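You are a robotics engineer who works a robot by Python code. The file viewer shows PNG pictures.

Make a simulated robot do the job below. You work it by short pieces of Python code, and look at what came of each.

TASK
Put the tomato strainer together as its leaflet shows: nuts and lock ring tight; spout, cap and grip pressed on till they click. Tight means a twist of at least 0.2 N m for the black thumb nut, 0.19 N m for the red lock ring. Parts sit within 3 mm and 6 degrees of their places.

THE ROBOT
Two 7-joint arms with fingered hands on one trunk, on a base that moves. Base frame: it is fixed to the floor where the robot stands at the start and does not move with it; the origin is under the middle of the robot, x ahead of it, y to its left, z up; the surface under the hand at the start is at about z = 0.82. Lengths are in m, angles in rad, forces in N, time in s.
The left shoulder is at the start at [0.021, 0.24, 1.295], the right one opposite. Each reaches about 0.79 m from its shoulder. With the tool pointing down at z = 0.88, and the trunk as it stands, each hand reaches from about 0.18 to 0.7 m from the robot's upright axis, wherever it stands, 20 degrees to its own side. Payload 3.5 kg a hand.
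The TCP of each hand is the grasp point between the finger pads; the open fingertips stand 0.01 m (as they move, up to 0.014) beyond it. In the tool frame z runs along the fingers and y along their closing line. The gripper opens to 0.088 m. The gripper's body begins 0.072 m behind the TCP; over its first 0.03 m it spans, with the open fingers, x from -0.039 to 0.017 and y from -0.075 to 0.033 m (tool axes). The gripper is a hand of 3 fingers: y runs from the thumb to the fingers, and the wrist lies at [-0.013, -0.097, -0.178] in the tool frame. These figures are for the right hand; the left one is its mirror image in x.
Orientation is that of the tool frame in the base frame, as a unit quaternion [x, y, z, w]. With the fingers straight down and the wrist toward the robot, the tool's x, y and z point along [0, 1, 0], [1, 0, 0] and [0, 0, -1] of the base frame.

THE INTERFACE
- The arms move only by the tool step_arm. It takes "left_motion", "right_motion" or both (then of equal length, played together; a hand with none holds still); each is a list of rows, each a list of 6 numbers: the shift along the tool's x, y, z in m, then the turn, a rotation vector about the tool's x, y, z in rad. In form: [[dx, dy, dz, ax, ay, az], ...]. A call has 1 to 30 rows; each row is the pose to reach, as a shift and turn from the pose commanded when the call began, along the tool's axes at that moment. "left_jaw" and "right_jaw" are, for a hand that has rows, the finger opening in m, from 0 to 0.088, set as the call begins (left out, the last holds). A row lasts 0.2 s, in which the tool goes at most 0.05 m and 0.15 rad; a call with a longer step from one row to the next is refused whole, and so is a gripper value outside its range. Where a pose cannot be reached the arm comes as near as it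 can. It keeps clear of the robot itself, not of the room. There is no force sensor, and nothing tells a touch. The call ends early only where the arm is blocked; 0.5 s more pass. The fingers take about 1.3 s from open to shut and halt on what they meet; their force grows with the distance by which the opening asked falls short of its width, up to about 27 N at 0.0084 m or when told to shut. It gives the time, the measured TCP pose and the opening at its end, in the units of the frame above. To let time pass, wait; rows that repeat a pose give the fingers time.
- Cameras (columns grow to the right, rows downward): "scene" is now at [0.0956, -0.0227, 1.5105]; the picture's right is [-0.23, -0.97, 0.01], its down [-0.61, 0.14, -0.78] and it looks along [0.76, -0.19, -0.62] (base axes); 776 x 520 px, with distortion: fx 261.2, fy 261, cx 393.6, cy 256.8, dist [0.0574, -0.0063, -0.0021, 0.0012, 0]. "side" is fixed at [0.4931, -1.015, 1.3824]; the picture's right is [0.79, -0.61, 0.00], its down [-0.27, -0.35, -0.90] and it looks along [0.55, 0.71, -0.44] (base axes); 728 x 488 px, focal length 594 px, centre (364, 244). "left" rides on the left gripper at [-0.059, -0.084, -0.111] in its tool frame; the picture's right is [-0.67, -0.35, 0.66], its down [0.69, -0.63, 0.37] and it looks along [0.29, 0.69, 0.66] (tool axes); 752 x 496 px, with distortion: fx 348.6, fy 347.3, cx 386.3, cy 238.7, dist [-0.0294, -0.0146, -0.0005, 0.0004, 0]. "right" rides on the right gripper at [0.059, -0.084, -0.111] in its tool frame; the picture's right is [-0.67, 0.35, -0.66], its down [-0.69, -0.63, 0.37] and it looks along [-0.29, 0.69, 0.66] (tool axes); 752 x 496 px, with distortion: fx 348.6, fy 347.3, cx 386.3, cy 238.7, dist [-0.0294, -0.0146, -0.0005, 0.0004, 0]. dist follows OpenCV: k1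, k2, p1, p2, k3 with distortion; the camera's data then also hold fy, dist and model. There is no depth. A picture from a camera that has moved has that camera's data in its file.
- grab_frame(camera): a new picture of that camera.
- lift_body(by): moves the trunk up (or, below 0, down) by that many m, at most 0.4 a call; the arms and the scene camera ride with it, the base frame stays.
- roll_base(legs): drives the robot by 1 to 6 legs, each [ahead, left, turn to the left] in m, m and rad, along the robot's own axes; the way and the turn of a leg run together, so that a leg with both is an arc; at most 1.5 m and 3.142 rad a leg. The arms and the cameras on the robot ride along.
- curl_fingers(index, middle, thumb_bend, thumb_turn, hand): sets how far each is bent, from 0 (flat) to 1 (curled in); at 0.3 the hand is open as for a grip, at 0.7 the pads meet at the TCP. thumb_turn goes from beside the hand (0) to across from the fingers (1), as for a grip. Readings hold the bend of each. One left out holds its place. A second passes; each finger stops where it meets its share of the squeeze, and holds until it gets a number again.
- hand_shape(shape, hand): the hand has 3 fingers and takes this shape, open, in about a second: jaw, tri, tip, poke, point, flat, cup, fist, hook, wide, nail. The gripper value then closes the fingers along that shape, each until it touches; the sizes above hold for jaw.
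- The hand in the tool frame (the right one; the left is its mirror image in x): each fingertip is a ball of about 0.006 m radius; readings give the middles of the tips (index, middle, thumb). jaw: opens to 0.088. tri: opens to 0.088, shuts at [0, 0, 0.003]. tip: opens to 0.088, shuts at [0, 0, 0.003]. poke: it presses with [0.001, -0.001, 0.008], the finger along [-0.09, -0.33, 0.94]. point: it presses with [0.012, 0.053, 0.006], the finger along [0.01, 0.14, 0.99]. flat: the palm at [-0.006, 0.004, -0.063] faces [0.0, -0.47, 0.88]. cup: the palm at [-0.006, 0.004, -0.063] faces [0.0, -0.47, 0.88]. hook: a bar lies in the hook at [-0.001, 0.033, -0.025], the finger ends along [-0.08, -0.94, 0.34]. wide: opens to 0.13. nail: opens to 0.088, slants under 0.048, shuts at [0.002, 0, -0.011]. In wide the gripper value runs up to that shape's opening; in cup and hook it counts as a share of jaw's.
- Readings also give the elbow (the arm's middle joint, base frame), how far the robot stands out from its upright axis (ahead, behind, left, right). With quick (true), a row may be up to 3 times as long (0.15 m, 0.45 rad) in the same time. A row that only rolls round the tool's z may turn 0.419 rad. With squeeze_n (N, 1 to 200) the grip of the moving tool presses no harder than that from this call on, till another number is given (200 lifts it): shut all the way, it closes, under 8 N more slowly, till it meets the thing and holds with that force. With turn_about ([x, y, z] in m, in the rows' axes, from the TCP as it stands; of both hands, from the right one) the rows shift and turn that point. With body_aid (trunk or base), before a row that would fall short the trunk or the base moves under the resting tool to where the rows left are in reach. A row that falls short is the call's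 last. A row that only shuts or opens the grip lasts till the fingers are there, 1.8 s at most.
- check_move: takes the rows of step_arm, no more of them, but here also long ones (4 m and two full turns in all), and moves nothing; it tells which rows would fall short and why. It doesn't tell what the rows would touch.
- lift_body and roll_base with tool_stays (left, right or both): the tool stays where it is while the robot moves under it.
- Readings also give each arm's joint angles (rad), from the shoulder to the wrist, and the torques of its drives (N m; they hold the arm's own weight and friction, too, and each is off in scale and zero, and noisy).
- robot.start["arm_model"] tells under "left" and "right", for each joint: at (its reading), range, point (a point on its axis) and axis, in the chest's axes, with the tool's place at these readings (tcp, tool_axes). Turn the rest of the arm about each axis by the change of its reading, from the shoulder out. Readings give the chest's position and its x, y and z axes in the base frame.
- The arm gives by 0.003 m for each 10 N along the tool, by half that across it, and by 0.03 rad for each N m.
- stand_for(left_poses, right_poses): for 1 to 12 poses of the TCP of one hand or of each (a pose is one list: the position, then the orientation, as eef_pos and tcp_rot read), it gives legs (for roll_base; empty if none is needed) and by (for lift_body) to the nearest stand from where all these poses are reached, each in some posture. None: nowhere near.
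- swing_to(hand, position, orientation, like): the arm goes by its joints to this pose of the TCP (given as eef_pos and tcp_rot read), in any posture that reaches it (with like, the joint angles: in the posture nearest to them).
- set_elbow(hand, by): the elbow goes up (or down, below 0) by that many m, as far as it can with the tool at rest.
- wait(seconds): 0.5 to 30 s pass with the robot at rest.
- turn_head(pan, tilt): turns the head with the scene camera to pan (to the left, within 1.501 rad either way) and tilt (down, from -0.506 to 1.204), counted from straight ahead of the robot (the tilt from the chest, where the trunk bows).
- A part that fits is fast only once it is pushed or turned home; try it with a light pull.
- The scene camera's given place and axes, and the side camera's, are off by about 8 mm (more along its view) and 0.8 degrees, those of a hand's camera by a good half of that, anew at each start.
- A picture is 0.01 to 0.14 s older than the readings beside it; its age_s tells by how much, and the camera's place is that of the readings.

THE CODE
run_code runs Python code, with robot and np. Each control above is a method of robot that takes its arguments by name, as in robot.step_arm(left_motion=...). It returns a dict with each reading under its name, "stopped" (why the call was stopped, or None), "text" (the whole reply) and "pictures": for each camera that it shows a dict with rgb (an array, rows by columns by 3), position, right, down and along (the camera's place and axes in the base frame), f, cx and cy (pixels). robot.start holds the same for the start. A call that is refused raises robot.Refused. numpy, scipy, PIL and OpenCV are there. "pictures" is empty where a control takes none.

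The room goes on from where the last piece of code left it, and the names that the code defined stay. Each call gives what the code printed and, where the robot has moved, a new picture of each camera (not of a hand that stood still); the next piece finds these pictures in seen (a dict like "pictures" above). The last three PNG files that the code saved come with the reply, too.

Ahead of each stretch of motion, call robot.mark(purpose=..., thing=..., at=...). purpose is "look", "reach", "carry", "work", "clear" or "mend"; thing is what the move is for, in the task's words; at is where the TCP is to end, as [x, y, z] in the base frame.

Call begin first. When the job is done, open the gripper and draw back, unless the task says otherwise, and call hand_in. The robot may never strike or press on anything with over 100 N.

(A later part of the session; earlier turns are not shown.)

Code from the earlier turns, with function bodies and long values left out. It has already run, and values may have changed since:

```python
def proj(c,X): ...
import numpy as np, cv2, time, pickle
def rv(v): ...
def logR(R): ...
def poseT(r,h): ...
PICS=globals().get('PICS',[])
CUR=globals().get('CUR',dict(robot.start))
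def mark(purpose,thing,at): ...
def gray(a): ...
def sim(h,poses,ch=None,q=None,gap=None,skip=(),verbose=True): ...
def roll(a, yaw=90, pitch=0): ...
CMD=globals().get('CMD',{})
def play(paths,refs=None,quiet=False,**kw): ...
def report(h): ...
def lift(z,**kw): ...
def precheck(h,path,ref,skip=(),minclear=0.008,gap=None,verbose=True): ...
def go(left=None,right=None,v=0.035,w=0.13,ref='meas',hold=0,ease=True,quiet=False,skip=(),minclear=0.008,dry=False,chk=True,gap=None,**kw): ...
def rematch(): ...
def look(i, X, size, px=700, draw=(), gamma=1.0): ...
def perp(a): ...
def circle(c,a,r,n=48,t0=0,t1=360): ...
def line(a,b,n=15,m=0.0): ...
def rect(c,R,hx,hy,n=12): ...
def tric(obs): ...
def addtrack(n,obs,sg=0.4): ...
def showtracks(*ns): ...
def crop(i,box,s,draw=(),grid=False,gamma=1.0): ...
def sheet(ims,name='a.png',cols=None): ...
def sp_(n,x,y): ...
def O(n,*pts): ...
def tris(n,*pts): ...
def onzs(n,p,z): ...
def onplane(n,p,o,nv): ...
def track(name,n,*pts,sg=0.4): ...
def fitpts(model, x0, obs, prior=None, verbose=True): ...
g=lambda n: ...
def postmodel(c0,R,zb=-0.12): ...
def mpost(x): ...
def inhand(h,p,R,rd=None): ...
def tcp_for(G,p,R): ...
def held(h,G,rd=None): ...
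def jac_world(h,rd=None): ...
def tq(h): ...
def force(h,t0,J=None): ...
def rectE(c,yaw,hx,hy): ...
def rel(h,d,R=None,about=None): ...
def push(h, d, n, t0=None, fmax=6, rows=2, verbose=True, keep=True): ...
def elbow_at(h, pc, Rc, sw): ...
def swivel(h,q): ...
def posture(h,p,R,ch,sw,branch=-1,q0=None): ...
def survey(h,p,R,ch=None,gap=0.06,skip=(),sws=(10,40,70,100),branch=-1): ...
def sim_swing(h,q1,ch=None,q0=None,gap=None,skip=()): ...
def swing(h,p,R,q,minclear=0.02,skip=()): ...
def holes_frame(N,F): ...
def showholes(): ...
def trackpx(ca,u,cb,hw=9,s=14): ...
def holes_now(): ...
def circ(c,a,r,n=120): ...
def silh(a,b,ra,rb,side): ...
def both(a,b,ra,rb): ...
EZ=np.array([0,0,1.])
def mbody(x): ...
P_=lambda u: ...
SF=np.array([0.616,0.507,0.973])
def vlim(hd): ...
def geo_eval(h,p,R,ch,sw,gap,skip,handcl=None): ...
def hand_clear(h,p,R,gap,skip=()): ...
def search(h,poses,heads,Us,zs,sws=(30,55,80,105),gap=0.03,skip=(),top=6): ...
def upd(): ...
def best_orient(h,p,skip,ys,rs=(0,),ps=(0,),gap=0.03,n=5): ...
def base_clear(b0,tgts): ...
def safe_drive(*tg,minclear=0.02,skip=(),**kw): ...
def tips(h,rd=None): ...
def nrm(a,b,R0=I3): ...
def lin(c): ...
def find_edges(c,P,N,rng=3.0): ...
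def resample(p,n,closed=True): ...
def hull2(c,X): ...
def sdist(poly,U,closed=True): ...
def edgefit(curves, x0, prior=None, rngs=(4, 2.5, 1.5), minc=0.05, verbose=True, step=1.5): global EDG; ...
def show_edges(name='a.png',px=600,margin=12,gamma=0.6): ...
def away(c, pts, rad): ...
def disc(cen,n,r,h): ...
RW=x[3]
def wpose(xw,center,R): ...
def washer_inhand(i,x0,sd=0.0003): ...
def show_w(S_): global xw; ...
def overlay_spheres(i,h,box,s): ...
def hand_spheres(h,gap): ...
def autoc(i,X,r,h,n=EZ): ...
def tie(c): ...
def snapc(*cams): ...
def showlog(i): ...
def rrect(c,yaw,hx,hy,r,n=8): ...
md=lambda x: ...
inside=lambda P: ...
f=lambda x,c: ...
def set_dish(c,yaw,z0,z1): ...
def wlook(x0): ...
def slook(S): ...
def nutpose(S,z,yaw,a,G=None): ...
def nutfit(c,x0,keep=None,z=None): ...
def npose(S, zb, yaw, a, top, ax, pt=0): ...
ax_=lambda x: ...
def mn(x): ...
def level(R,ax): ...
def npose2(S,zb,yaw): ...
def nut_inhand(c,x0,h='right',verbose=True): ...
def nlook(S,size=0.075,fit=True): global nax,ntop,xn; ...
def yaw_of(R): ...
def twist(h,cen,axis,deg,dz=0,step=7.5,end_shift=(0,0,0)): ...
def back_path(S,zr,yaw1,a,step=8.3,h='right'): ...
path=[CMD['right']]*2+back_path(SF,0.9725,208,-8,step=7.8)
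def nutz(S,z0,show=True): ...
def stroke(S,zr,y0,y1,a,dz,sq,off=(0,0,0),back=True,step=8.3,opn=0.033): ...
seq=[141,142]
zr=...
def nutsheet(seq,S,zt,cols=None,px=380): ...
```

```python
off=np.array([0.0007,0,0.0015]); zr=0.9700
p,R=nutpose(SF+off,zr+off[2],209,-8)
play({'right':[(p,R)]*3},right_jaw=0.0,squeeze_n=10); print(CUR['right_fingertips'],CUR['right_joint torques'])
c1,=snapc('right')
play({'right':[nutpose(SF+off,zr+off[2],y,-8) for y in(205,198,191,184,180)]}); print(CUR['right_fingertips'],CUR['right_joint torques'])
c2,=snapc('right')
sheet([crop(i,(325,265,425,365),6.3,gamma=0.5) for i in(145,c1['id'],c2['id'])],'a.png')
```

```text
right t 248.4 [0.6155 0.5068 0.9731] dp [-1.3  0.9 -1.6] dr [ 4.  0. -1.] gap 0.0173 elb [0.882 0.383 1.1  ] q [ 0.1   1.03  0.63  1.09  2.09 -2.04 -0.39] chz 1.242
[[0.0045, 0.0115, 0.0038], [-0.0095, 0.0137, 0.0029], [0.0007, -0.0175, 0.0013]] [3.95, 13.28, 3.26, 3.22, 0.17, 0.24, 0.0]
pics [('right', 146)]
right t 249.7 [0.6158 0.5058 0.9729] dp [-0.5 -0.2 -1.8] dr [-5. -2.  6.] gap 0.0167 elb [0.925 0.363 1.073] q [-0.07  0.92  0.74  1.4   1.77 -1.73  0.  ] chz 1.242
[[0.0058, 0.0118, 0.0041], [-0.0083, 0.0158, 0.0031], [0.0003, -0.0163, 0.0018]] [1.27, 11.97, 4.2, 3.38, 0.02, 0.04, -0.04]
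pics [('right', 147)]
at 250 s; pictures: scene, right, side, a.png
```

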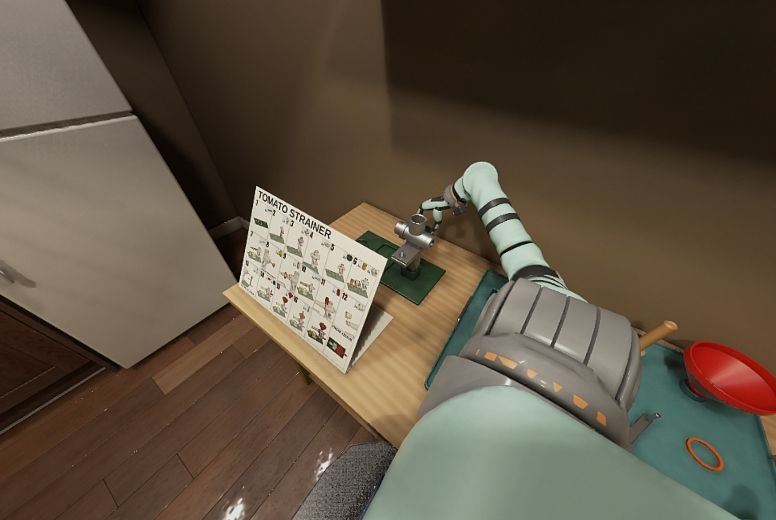

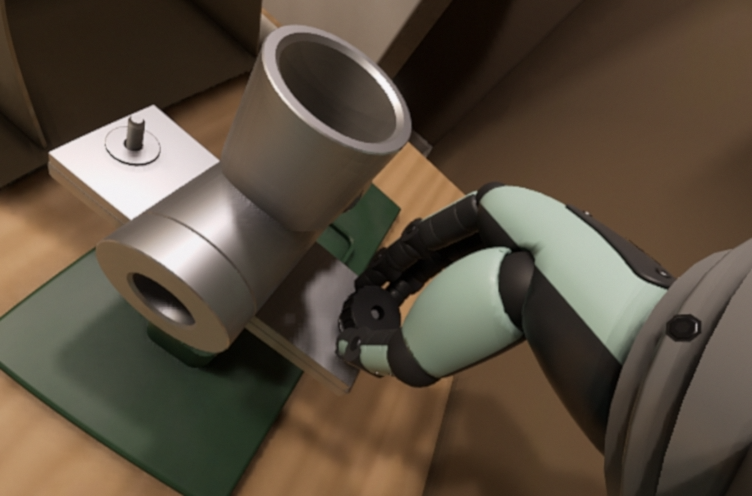

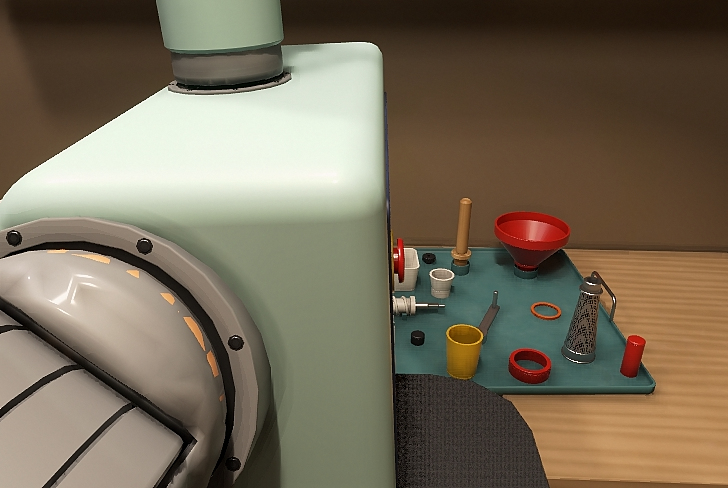

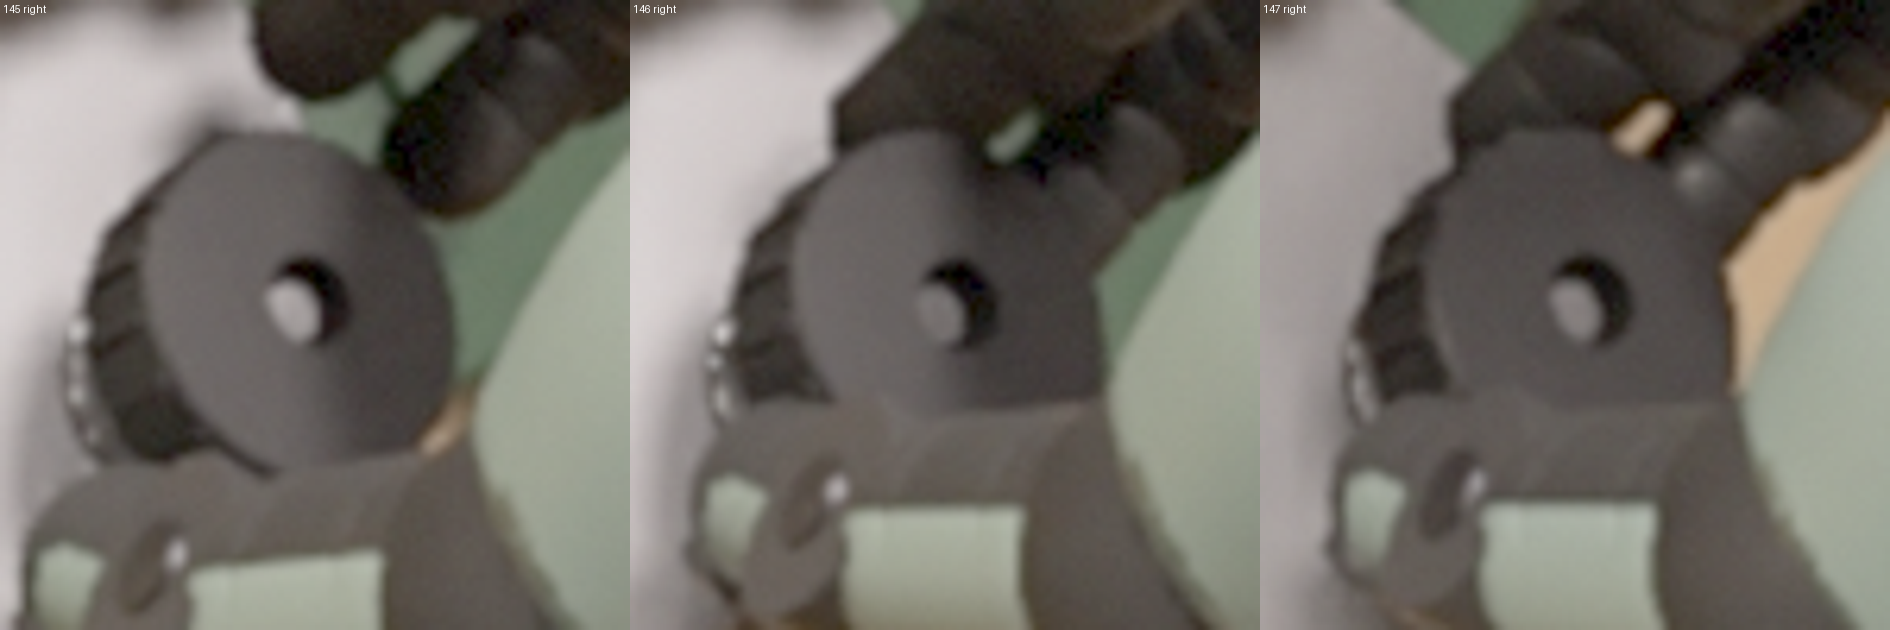

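```python
def arc(S,zr,y0,y1,a,dz=0,step=8.4):
    n=int(np.ceil(abs(y1-y0)/step)); inc=np.ones(n+1); inc[0]=inc[-1]=0.5; s=np.cumsum(inc)/inc.sum()
    return [nutpose(S,zr+dz*k,y0+(y1-y0)*k,a) for k in s]
def show(tag): print(tag,'t %.1f'%CUR['t'],'gap',CUR['right_finger_gap'],'tips',CUR['right_fingertips'],'tq',CUR['right_joint torques'],'dp',np.round((poseT(CUR,'right')[0]-CMD['right'][0])*1e3,1))
def fwd(S,zr,y0,y1,a,dz,sq):
    play({'right':[nutpose(S,zr,y0,a)]*2+arc(S,zr,y0,y1,a,dz)},quiet=True,right_jaw=0.0,squeeze_n=sq); show('fwd')
def bwd(S,zr,y1,y0,a,opn=0.032):
    play({'right':[CMD['right']]+arc(S,zr,y1,y0,a)},quiet=True,right_jaw=opn)
SFo=SF+[0.0007,0,0]; zr=0.9715
play({'right':arc(SFo,zr,180,122,-8,-0.0003)},quiet=True); show('fwd'); zr-=0.0003
seq=[141,145]
for k in range(4):
    bwd(SFo,zr,122,209,-8); x=nutz(SF,zr+0.003,show=False); seq.append(len(PICS)-1)
    if k==3: break
    fwd(SFo,zr,209,122,-8,-0.0003,10); zr-=0.0003
    if abs(CUR['right_joint torques'][6])>0.14: print('torque'); break
nutsheet(seq,SF,0.972,3,500); report('right')
```

```text
fwd t 251.8 gap 0.0174 tips [[0.0058, 0.0118, 0.0041], [-0.0083, 0.0158, 0.0031], [0.0002, -0.0168, 0.0011]] tq [1.62, 9.32, 3.24, 3.7, 0.01, -0.43, -0.01] dp [-2.1  0.5 -1.3]
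pics [('right', 148)]
edgefit [0.6162 0.5075 0.9751] sd [0.27 0.07 0.33] n [72, 20] med [0.31, 0.43]
rim in tool [-0.0021  0.0003 -0.0001]
fwd t 259.7 gap 0.0183 tips [[0.0058, 0.0143, 0.0039], [-0.0094, 0.0151, 0.0031], [-0.0008, -0.0174, 0.0021]] tq [2.85, 10.17, 3.59, 4.02, -0.03, 0.3, 0.08] dp [-1.7  0.6 -1.5]
pics [('right', 149)]
edgefit [0.6171 0.5065 0.9754] sd [0.23 0.05 0.28] n [82, 22] med [0.28, 0.45]
rim in tool [-0.0014 -0.0014  0.0008]
fwd t 267.6 gap 0.0163 tips [[0.0051, 0.014, 0.004], [-0.0094, 0.0147, 0.0034], [-0.0004, -0.0174, 0.0024]] tq [2.14, 10.47, 3.74, 3.32, 0.23, 0.24, 0.02] dp [-0.6  0.6 -1.4]
pics [('right', 150)]
edgefit [0.6171 0.5073 0.9736] sd [0.25 0.06 0.3 ] n [74, 20] med [0.24, 0.24]
rim in tool [-0.0009 -0.0005  0.0007]
fwd t 275.7 gap 0.0154 tips [[0.0058, 0.0136, 0.0047], [-0.0099, 0.0132, 0.0024], [-0.0017, -0.0166, 0.0029]] tq [2.5, 10.02, 3.78, 3.45, 0.32, 0.26, 0.11] dp [ 0.  -0.6 -1. ]
pics [('right', 151)]
edgefit [0.6157 0.5081 0.9752] sd [0.26 0.07 0.31] n [68, 21] med [0.24, 0.38]
rim in tool [-0.0021 -0.0002  0.0007]
right t 279.7 [0.6165 0.5063 0.9721] dp [-0.3  0.4 -1.3] dr [-6.  3.  2.] gap 0.0319 elb [0.895 0.391 1.121] q [ 0.04  1.11  0.52  1.07  2.18 -1.92 -0.45] chz 1.242
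at 280 s; pictures: scene, right, side, a.png
```

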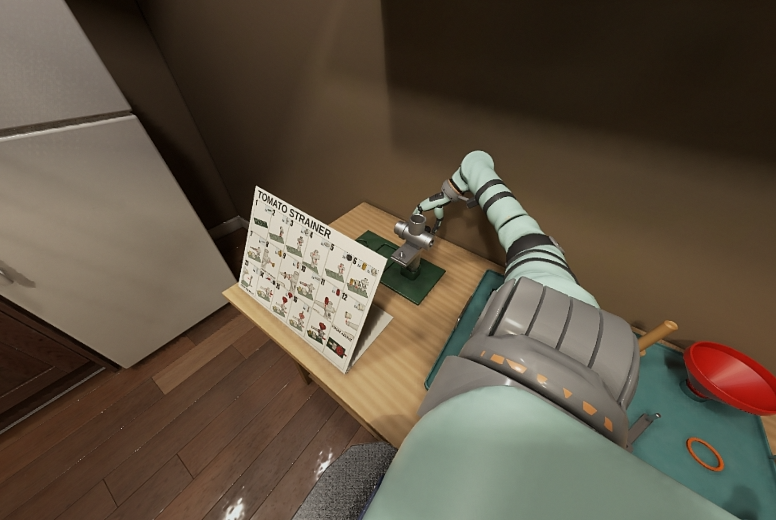

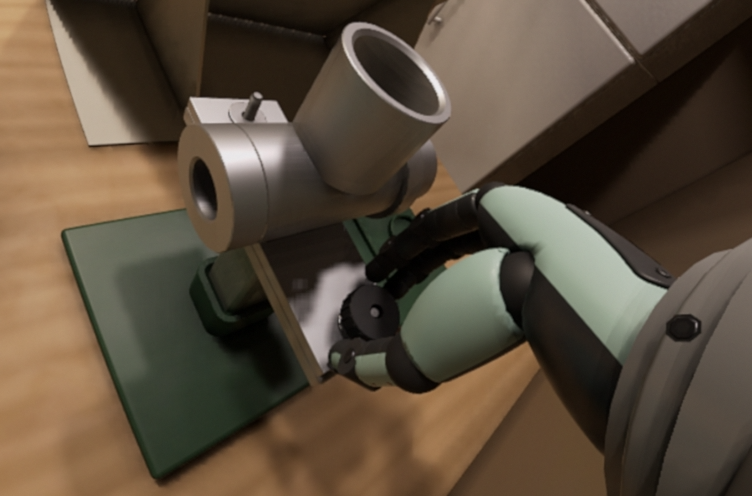

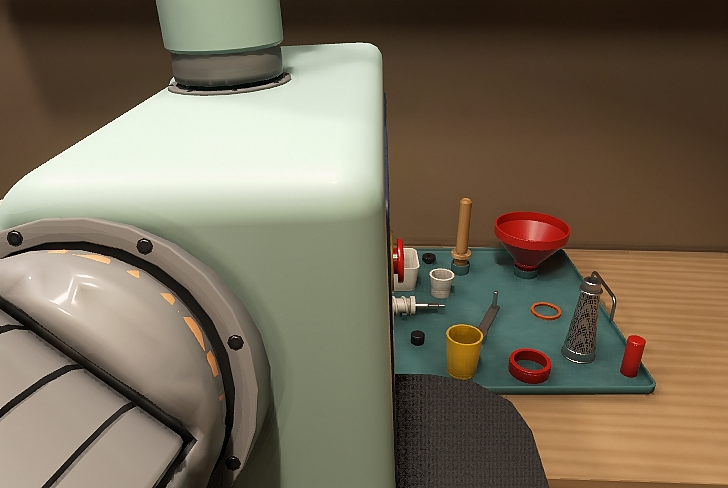

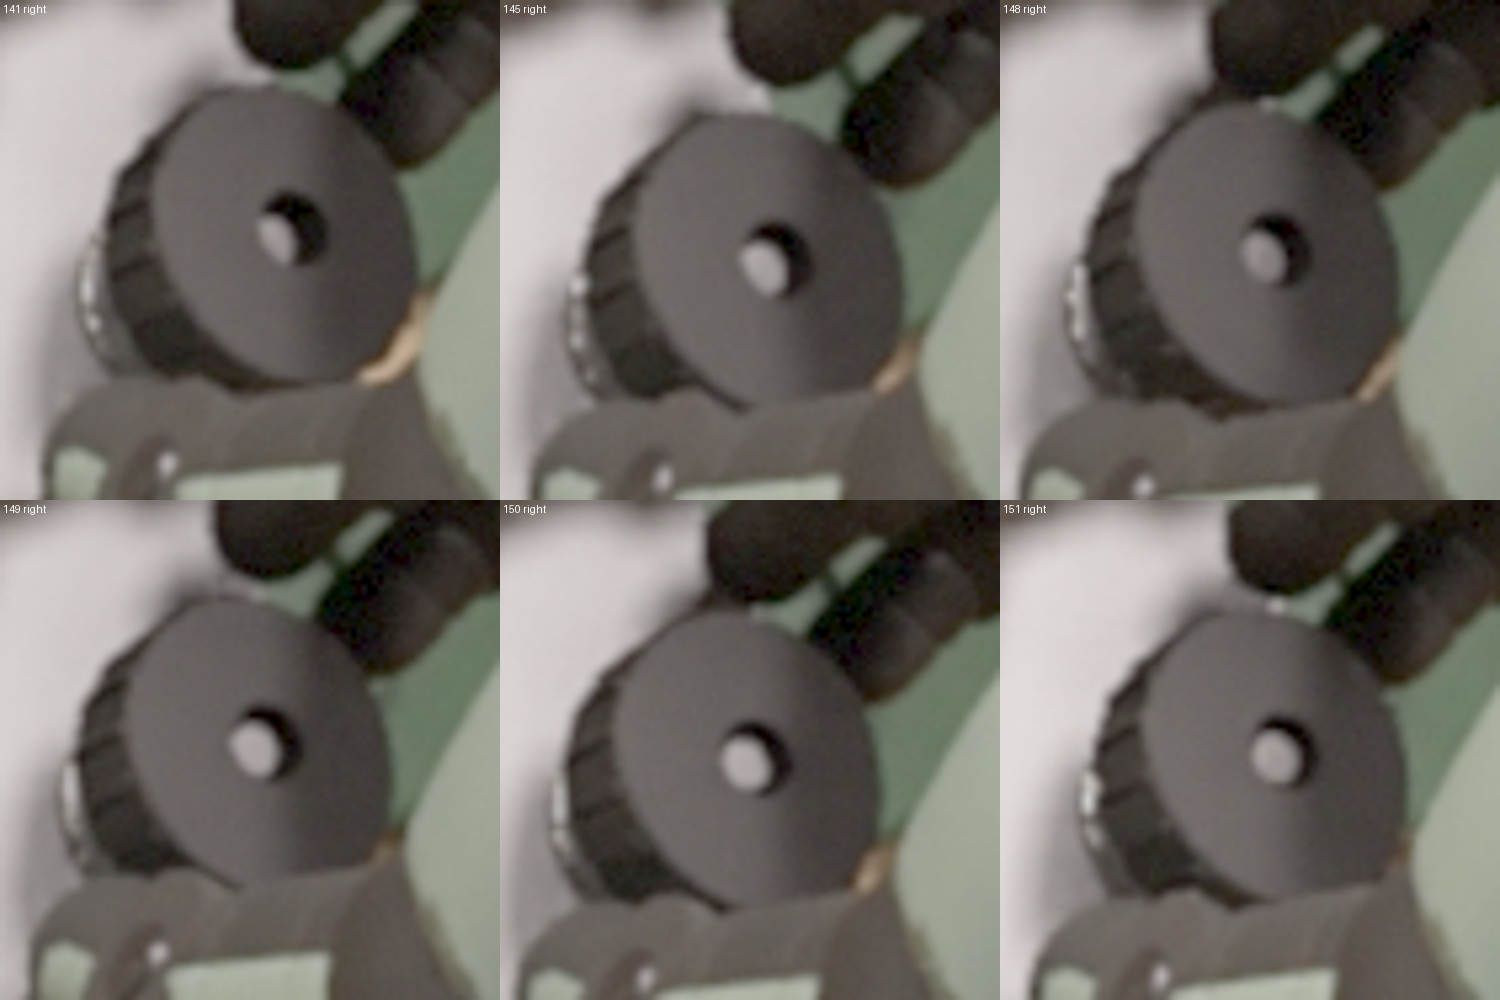

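```python
def tipdepth(i,S,z0):
    c=PICS[i]; top=lambda x:np.array([x[0],x[1],x[2]])
    u0=proj(c,np.r_[S[:2],z0]); k=lambda P:P[:,1]<u0[1]+16
    x=edgefit([(i,lambda x,c:hull2(c,disc(top(x),EZ,0.0131,0.008)),k)],[S[0],S[1],z0],prior=[.0005,.0005,.003],rngs=(4,2,1.5),minc=0.03,verbose=False)
    u=proj(c,x); G=gray(c['rgb']); x0,y0=int(u[0])-8,int(u[1])-8; P=cv2.resize(G[y0:y0+17,x0:x0+17],None,fx=8,fy=8,interpolation=cv2.INTER_CUBIC)
    yy,xx=np.mgrid[:136,:136]; X=(xx+.5)/8-.5+x0; Y=(yy+.5)/8-.5+y0; m=np.hypot(X-u[0],Y-u[1])<7.5
    bg=np.median(P[~m]); mx=P[m].max(); w=(P>(bg+mx)/2)&m
    t=np.array([X[w].mean(),Y[w].mean()]); dv=proj(c,x+[0,0,0.001])-u
    return float((t-u)@dv/(dv@dv)),w.sum()/64
for i in [141,142,143,144,145,148,149,150,151]: print(i,np.round(tipdepth(i,SF,0.975),2))
zr=0.9708; seq=[151]
for k in range(3):
    fwd(SFo,zr,209,122,-8,-0.0003,12); zr-=0.0003; j7=CUR['right_joint torques'][6]
    bwd(SFo,zr,122,209,-8); c,=snapc('right'); seq.append(c['id']); print(np.round(tipdepth(c['id'],SF,0.974),2))
    if abs(j7)>0.15: print('torque'); break
nutsheet(seq,SF,0.972,4,480); report('right')
```

```text
141 [-2.09 25.77]
142 [-2.06 31.03]
143 [-2.02 34.33]
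144 [-1.79 39.44]
145 [-1.8  41.02]
148 [-1.59 32.19]
149 [-1.56 50.11]
150 [-1.42 48.58]
151 [-1.28 44.22]
fwd t 283.3 gap 0.0176 tips [[0.0058, 0.0121, 0.0026], [-0.0098, 0.0123, 0.0031], [0.0013, -0.0162, 0.0014]] tq [0.76, 9.73, 4.46, 2.76, 0.0, -0.34, 0.02] dp [-1.8 -0.2 -1.8]
pics [('right', 152)]
[-1.1  48.59]
fwd t 290.9 gap 0.0179 tips [[0.006, 0.0121, 0.0029], [-0.0082, 0.0129, 0.0026], [0.0008, -0.0164, 0.0018]] tq [1.56, 9.76, 4.68, 2.9, 0.01, -0.16, 0.04] dp [-1.3  1.2 -1.1]
pics [('right', 153)]
[-0.83 50.23]
fwd t 299.2 gap 0.0179 tips [[0.0041, 0.0115, 0.0034], [-0.0095, 0.0128, 0.003], [0.0002, -0.018, 0.0026]] tq [1.19, 10.28, 4.23, 2.26, 0.32, 0.06, 0.0] dp [-1.5  1.8 -2. ]
pics [('right', 154)]
[-0.58 48.39]
right t 303.0 [0.616  0.5037 0.9707] dp [-0.8 -2.3 -2.3] dr [-5.  1.  1.] gap 0.0318 elb [0.901 0.4   1.135] q [-0.01  1.18  0.42  1.07  2.26 -1.8  -0.51] chz 1.240
at 303 s; pictures: scene, side, a.png
```

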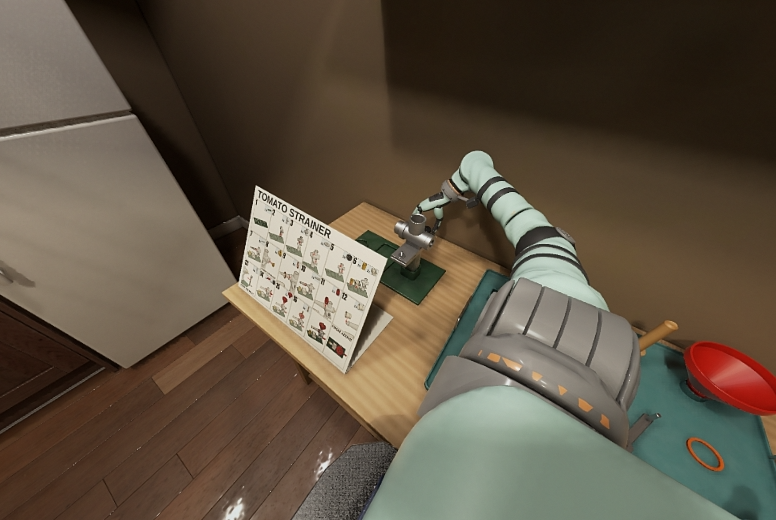

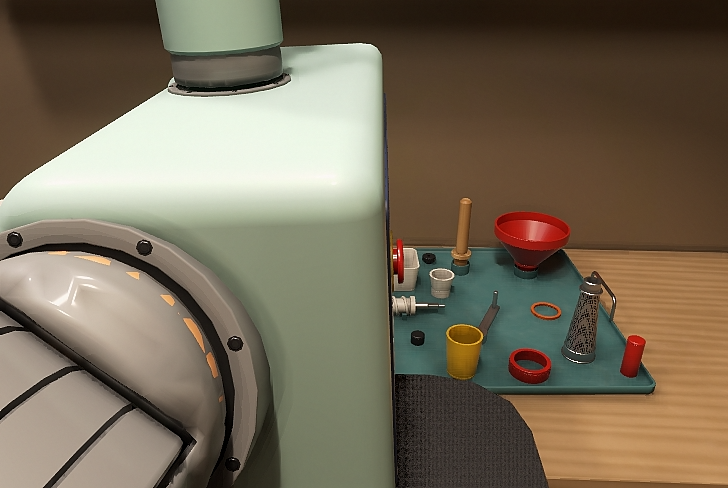

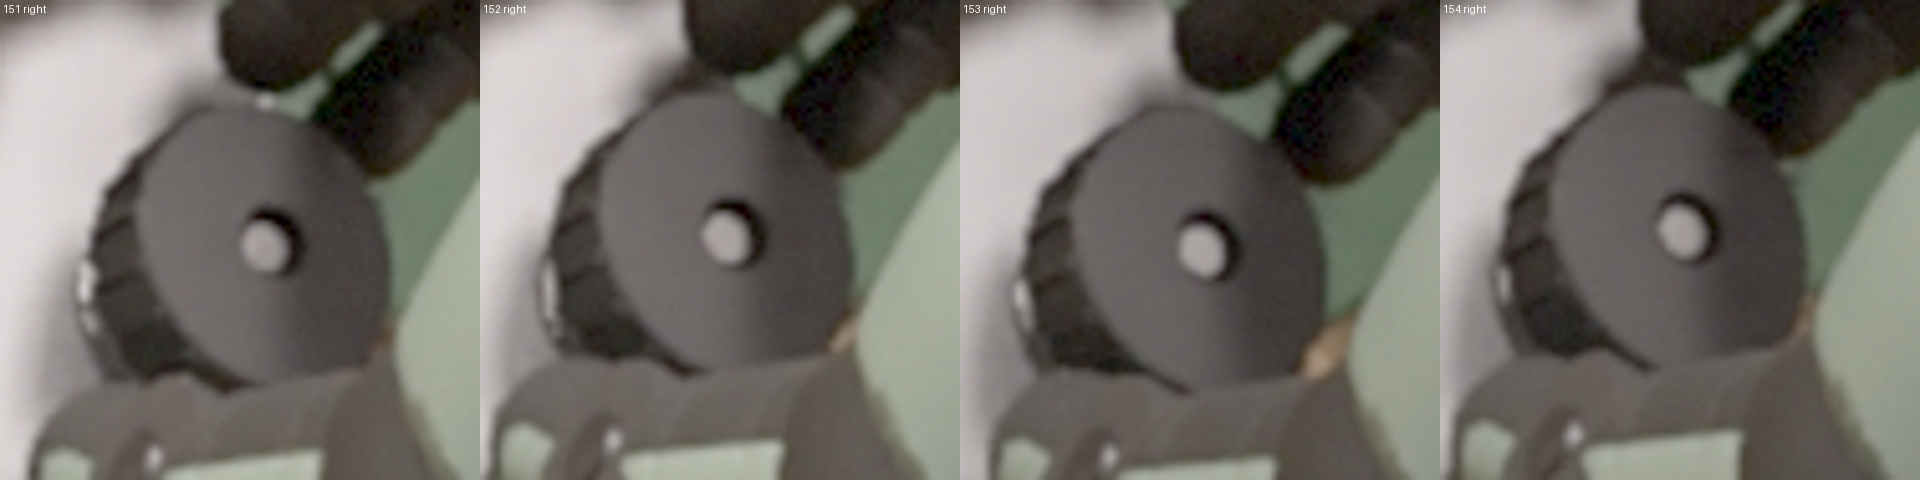

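```python
def thumb_at(P,R,gap): return np.array(P)-R@[0.0003,-(gap/2+0.0072),0.0025],R
def crank_path(S,zt,R,gap,a0,turns,pitch=0.001,rad=0.008,per=8):
    n=int(round(turns*per)); out=[]
    for k in range(1,n+1):
        a=np.radians(a0-360*k/per); out.append(thumb_at([S[0]+rad*np.cos(a),S[1]+rad*np.sin(a),zt+0.006-pitch*k/per],R,gap))
    return out
for yaw in(170,180,190,200):
    R=roll(-8,yaw); print(yaw,end=' '); sim('right',crank_path(SF,0.9725,R,0.04,0,1),gap=0.04,skip=('postP',))
print(CUR['right_fingertips'],CUR['right_finger_gap'])
```

```text
170 right n 8 err 0.0000 margin j1 0.88 | q [-0.26  1.18  0.48  1.42  1.81 -1.24  0.12] elb [0.954 0.4   1.139] | hTube/thumb 25 hNeck/thumb 25 hCollar/finger 31 postS/thumb 45
180 right n 8 err 0.0000 margin j5 0.92 | q [-0.2   1.17  0.47  1.34  1.94 -1.36 -0.07] elb [0.941 0.4   1.134] | hTube/finger 20 hCollar/finger 22 hNeck/thumb 26 postS/thumb 45
190 right n 8 err 0.0000 margin j5 0.80 | q [-0.12  1.17  0.45  1.26  2.05 -1.49 -0.23] elb [0.926 0.4   1.133] | hTube/finger 10 hCollar/finger 12 hNeck/thumb 26 postS/finger 44
200 right n 8 err 0.0000 margin j5 0.70 | q [-0.04  1.18  0.42  1.18  2.15 -1.64 -0.37] elb [0.909 0.399 1.133] | hTube/finger 1 hCollar/finger 3 hNeck/thumb 26 postS/finger 39
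[[0.0054, 0.0217, 0.0019], [-0.0092, 0.0216, 0.0039], [0.0005, -0.0233, 0.0017]] 0.0318
at 303 s; pictures: none, as the robot has not moved
```

```python
Rk=roll(-8,185); pc,Rc=CMD['right']; SFo=SF+[0.001,0,0]
ph,_=thumb_at([SFo[0]+0.008,SFo[1],0.9835],Rk,0.04)
go(right=[(pc+[0,0,0.014],Rc),(ph+[0,0,0.005],Rk),(ph,Rk)],ref='cmd',v=0.012,w=0.12,right_jaw=0.04,skip=('postP',),minclear=0.004)
t0=tq('right'); print(tips('right')[2])
push('right',[0,0,-0.006],4,t0,fmax=2.8,rows=1,keep=False); print(tips('right')[2],CUR['right_fingertips'])
c,=snapc('right'); sheet([look(c,np.r_[SF[:2],0.972],0.06,700,gamma=0.5,draw=[circle(np.r_[SF[:2],0.9736],EZ,0.0128)])],'a.png')
```

```text
right n 7 err 0.0000 margin j5 0.59 | q [-0.16  1.17  0.48  1.31  2.   -1.44 -0.14] elb [0.934 0.4   1.134] | hCollar/finger 9 hTube/finger 11 hNeck/finger 19 postS/finger 36
right t 304.9 [0.5956 0.5057 0.9841] dp [-2.3  0.4 -1.8] dr [ 0. -8. -3.] gap 0.0388 elb [0.934 0.399 1.131] q [-0.15  1.16  0.49  1.31  1.98 -1.47 -0.13] chz 1.241
[0.6231 0.5074 0.9823]
0 moved [ 1.4 -0.8  1.3] F [-0.2 -1.2 -3.2] gap 0.0402
[0.6236 0.5074 0.9834] [[0.0053, 0.0261, 0.0033], [-0.0087, 0.026, 0.0043], [-0.0004, -0.0267, 0.0022]]
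pics [('right', 155)]
at 306 s; pictures: scene, right, side, a.png
```

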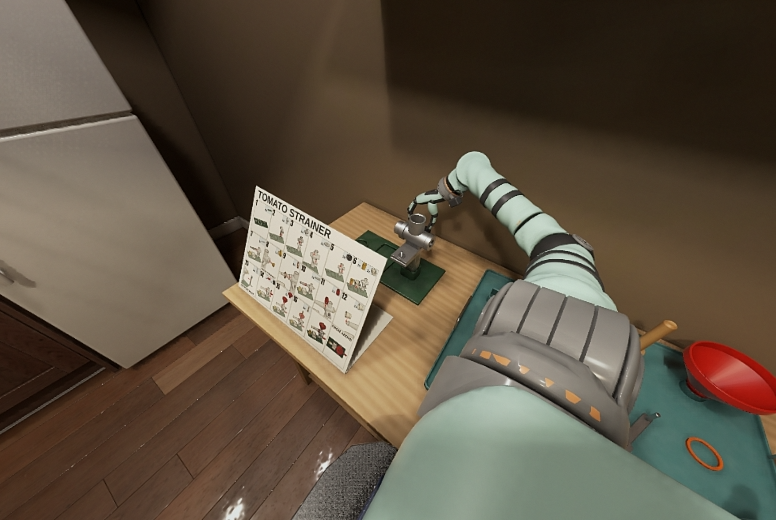

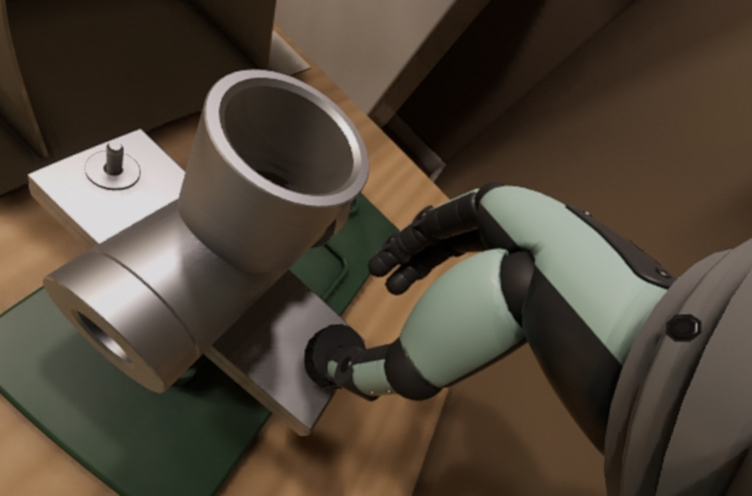

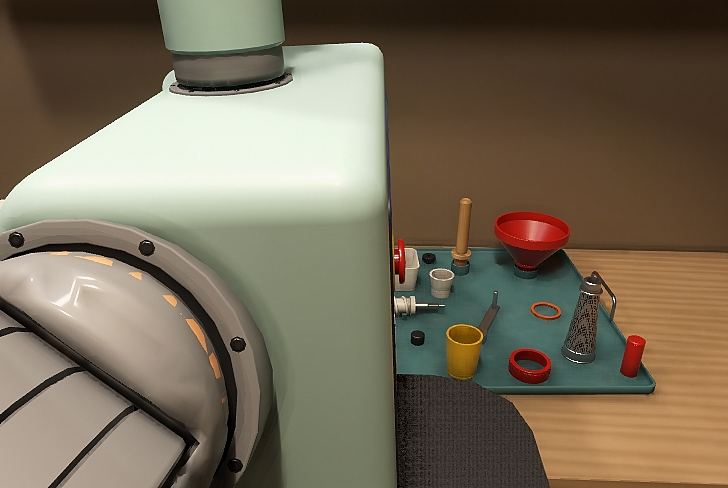

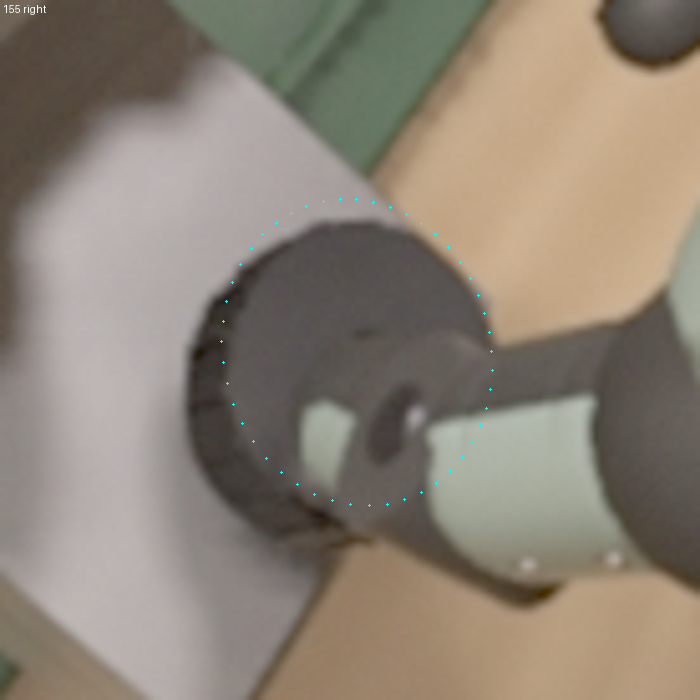

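```python
push('right',[0,0,-0.006],4,t0,fmax=4.5,rows=1,keep=False); print(tips('right')[2],CUR['right_fingertips'],CMD['right'][0])
c,=snapc('right'); sheet([look(i,np.r_[SF[:2],0.972],0.06,700,gamma=0.5,draw=[circle(np.r_[SF[:2],0.9736],EZ,0.0128)]) for i in(155,c['id'])],'a.png')
```

```text
0 moved [-0.8 -0.6  1.7] F [ 0.1 -1.3 -3.6] gap 0.0402
1 moved [-0.9 -0.9  2. ] F [-0.8 -2.  -7.4] gap 0.0394
[0.6227 0.5074 0.9823] [[0.0053, 0.0261, 0.0033], [-0.0087, 0.026, 0.0043], [-0.0008, -0.0259, 0.0036]] [0.5978 0.5053 0.9814]
pics [('right', 156)]
at 307 s; pictures: scene, side, a.png
```

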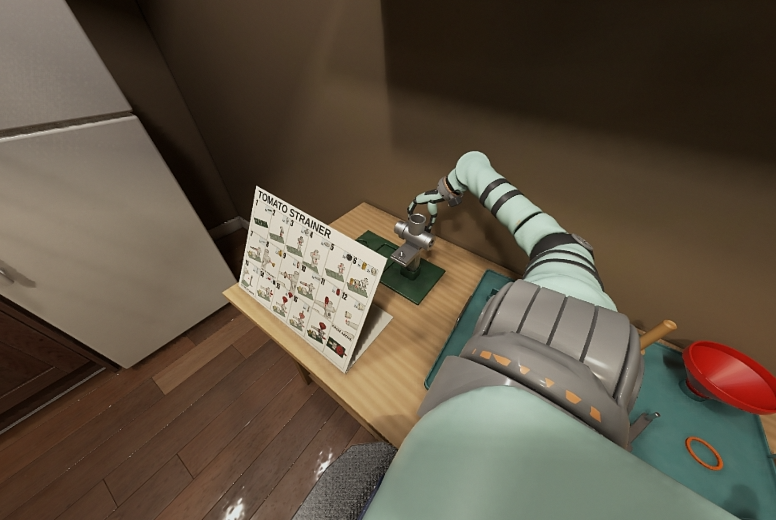

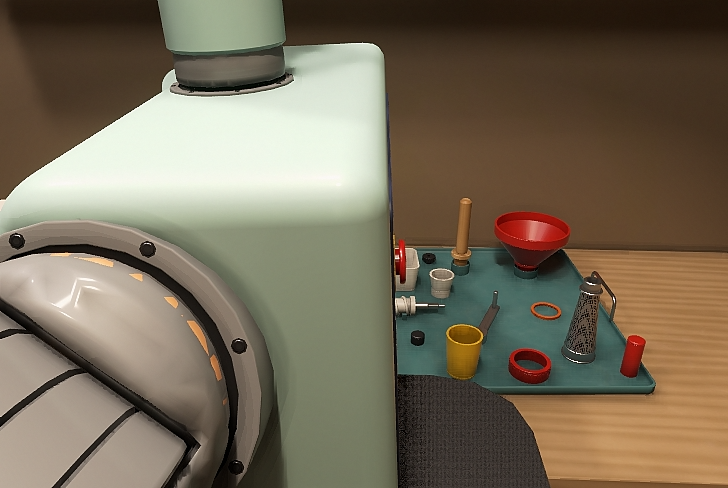

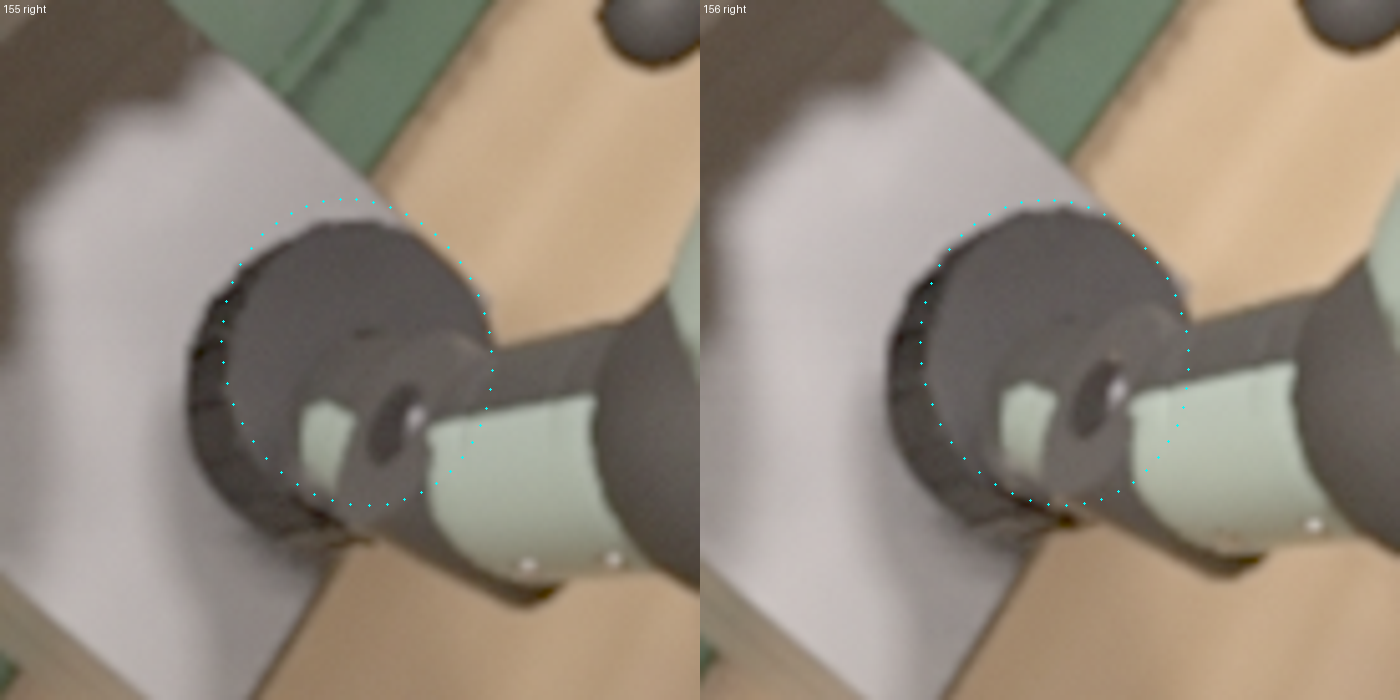

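```python
P_=onzs('a',(1022,474),0.9736); C_=onzs('a',(1054,360),0.9736); v=P_-C_; print(P_,C_,v,np.linalg.norm(v),np.degrees(np.arctan2(v[1],v[0])))
p,R=poseT(CUR,'right'); print('contact in tool',R.T@(P_-p))
pc,Rc=CMD['right']; a0=np.arctan2(v[1],v[0]); r0=np.linalg.norm(v); cen=pc-v
def circles(cen,R,a0,r0,r1,turns,dz,per=10):
    n=int(round(turns*per)); out=[]
    for k in range(1,n+1):
        a=a0-2*np.pi*k/per; r=r1+(r0-r1)*max(0,1-k/3); out.append((cen+[r*np.cos(a),r*np.sin(a),dz*k/n],R))
    return out
play({'right':circles(cen+[0,0,0.0005],Rc,a0,r0,0.0085,1.0,-0.001)}); print(force('right',t0),CUR['right_fingertips'])
c,=snapc('right'); sheet([look(i,np.r_[SF[:2],0.972],0.05,700,gamma=0.45) for i in(156,c['id'])],'a.png')
```

```text
[0.6266 0.5101 0.9736] [0.6173 0.5071 0.9736] [0.0093 0.003  0.    ] 0.009780107060223935 17.716000956779133
contact in tool [-0.0045 -0.0294  0.0116]
right t 309.2 [0.5948 0.5036 0.9831] dp [-1.8 -1.3  2.2] dr [ 4. -5.  1.] gap 0.0372 elb [0.93  0.398 1.132] q [-0.14  1.16  0.48  1.31  1.98 -1.46 -0.13] chz 1.241
[ 4.0692  0.5801 -3.1903] [[0.0053, 0.0261, 0.0033], [-0.0087, 0.026, 0.0043], [-0.0036, -0.0228, 0.0014]]
pics [('right', 157)]
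at 309 s; pictures: scene, side, a.png
```

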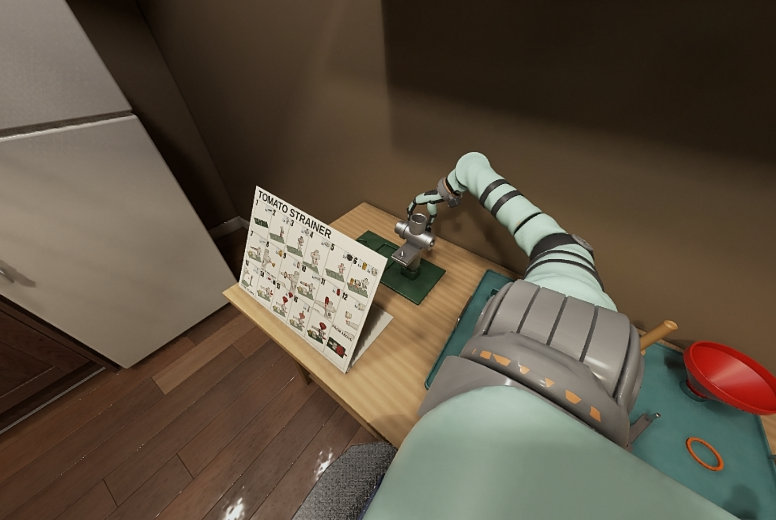

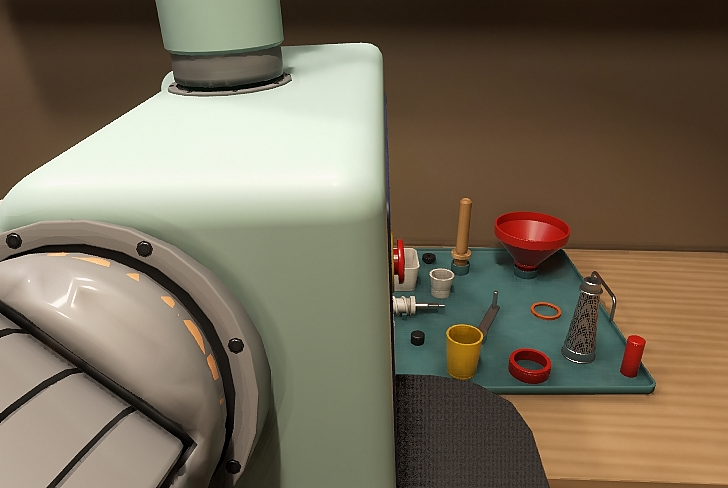

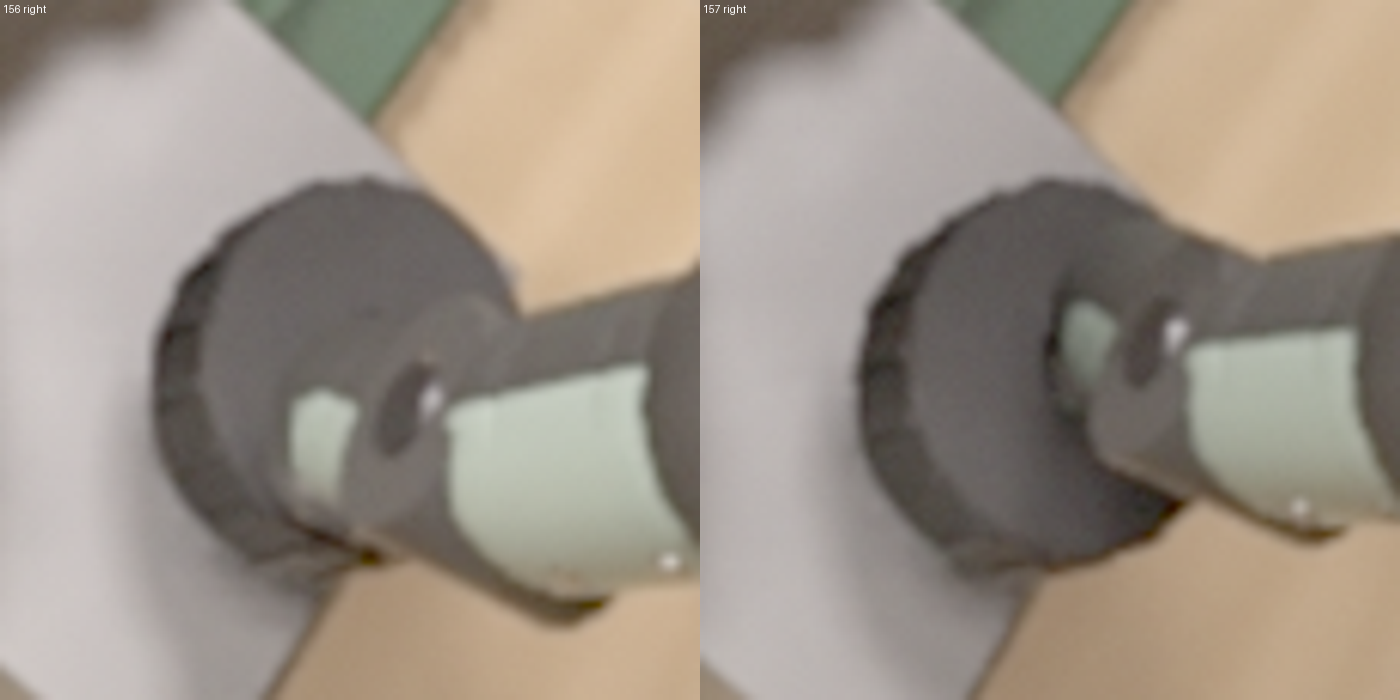

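```python
SFo=SF+[0.0007,0,0]; zr=0.9702
pc,Rc=CMD['right']; p1,R1=nutpose(SFo,zr,209,-8)
mark('mend','black thumb nut',p1)
go(right=[(pc+[0,0,0.009],Rc),(p1+[0,0,0.014],R1),(p1,R1)],ref='cmd',v=0.012,w=0.12,right_jaw=0.034,skip=('postP',),minclear=0.004)
c,=snapc('right'); seq=[154,c['id']]; print(np.round(tipdepth(c['id'],SF,0.974),2)); nutz(SF,0.974,False)
mark('work','black thumb nut',p1)
for k in range(3):
    fwd(SFo,zr,209,122,-8,-0.0003,12); zr-=0.00025; j7=CUR['right_joint torques'][6]
    bwd(SFo,zr,122,209,-8); c,=snapc('right'); seq.append(c['id']); print(np.round(tipdepth(c['id'],SF,0.974),2))
    if abs(j7)>0.15: print('torque'); break
nutsheet(seq,SF,0.972,5,390); report('right')
```

```text
right n 7 err 0.0000 margin j5 0.60 | q [-0.    1.18  0.42  1.06  2.25 -1.8  -0.51] elb [0.901 0.398 1.134] | hCollar/finger 9 hTube/finger 11 hNeck/finger 19 postS/finger 33
right t 311.0 [0.6158 0.5058 0.9707] dp [-1.  -0.2 -2.7] dr [-5. -4. -1.] gap 0.0313 elb [0.9   0.399 1.137] q [ 0.    1.18  0.42  1.06  2.25 -1.8  -0.51] chz 1.241
pics [('right', 158)]
[-0.12 52.95]
pics [('right', 159)]
edgefit [0.6168 0.5084 0.9722] sd [0.28 0.06 0.34] n [70, 18] med [0.21, 0.35]
rim in tool [-0.0012 -0.0006  0.0018]
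fwd t 314.6 gap 0.0171 tips [[0.0057, 0.0144, 0.0038], [-0.0094, 0.0156, 0.0031], [-0.0004, -0.0158, 0.0022]] tq [1.91, 10.29, 4.7, 1.85, 0.27, 0.26, 0.05] dp [-0.1 -0.7 -2.8]
pics [('right', 160)]
[ 0.07 51.86]
fwd t 322.2 gap 0.0166 tips [[0.0041, 0.0129, 0.0046], [-0.0099, 0.0126, 0.0034], [-0.001, -0.0169, 0.0025]] tq [0.99, 9.38, 4.04, 2.38, 0.74, 0.35, -0.07] dp [ 0.3  1.  -1.6]
pics [('right', 161)]
[ 0.29 49.11]
fwd t 330.1 gap 0.0175 tips [[0.0062, 0.014, 0.0039], [-0.0087, 0.0133, 0.0031], [0.0005, -0.0169, 0.0019]] tq [1.83, 10.2, 5.24, 1.77, 0.41, 0.38, 0.08] dp [-1.3  0.9 -0.4]
pics [('right', 162)]
[ 0.5  47.48]
right t 333.8 [0.6156 0.5068 0.9706] dp [-1.3  0.8 -2. ] dr [-2.  6. -2.] gap 0.0325 elb [0.905 0.405 1.151] q [-0.05  1.24  0.32  1.06  2.33 -1.68 -0.59] chz 1.242
at 334 s; pictures: scene, right, side, a.png
```

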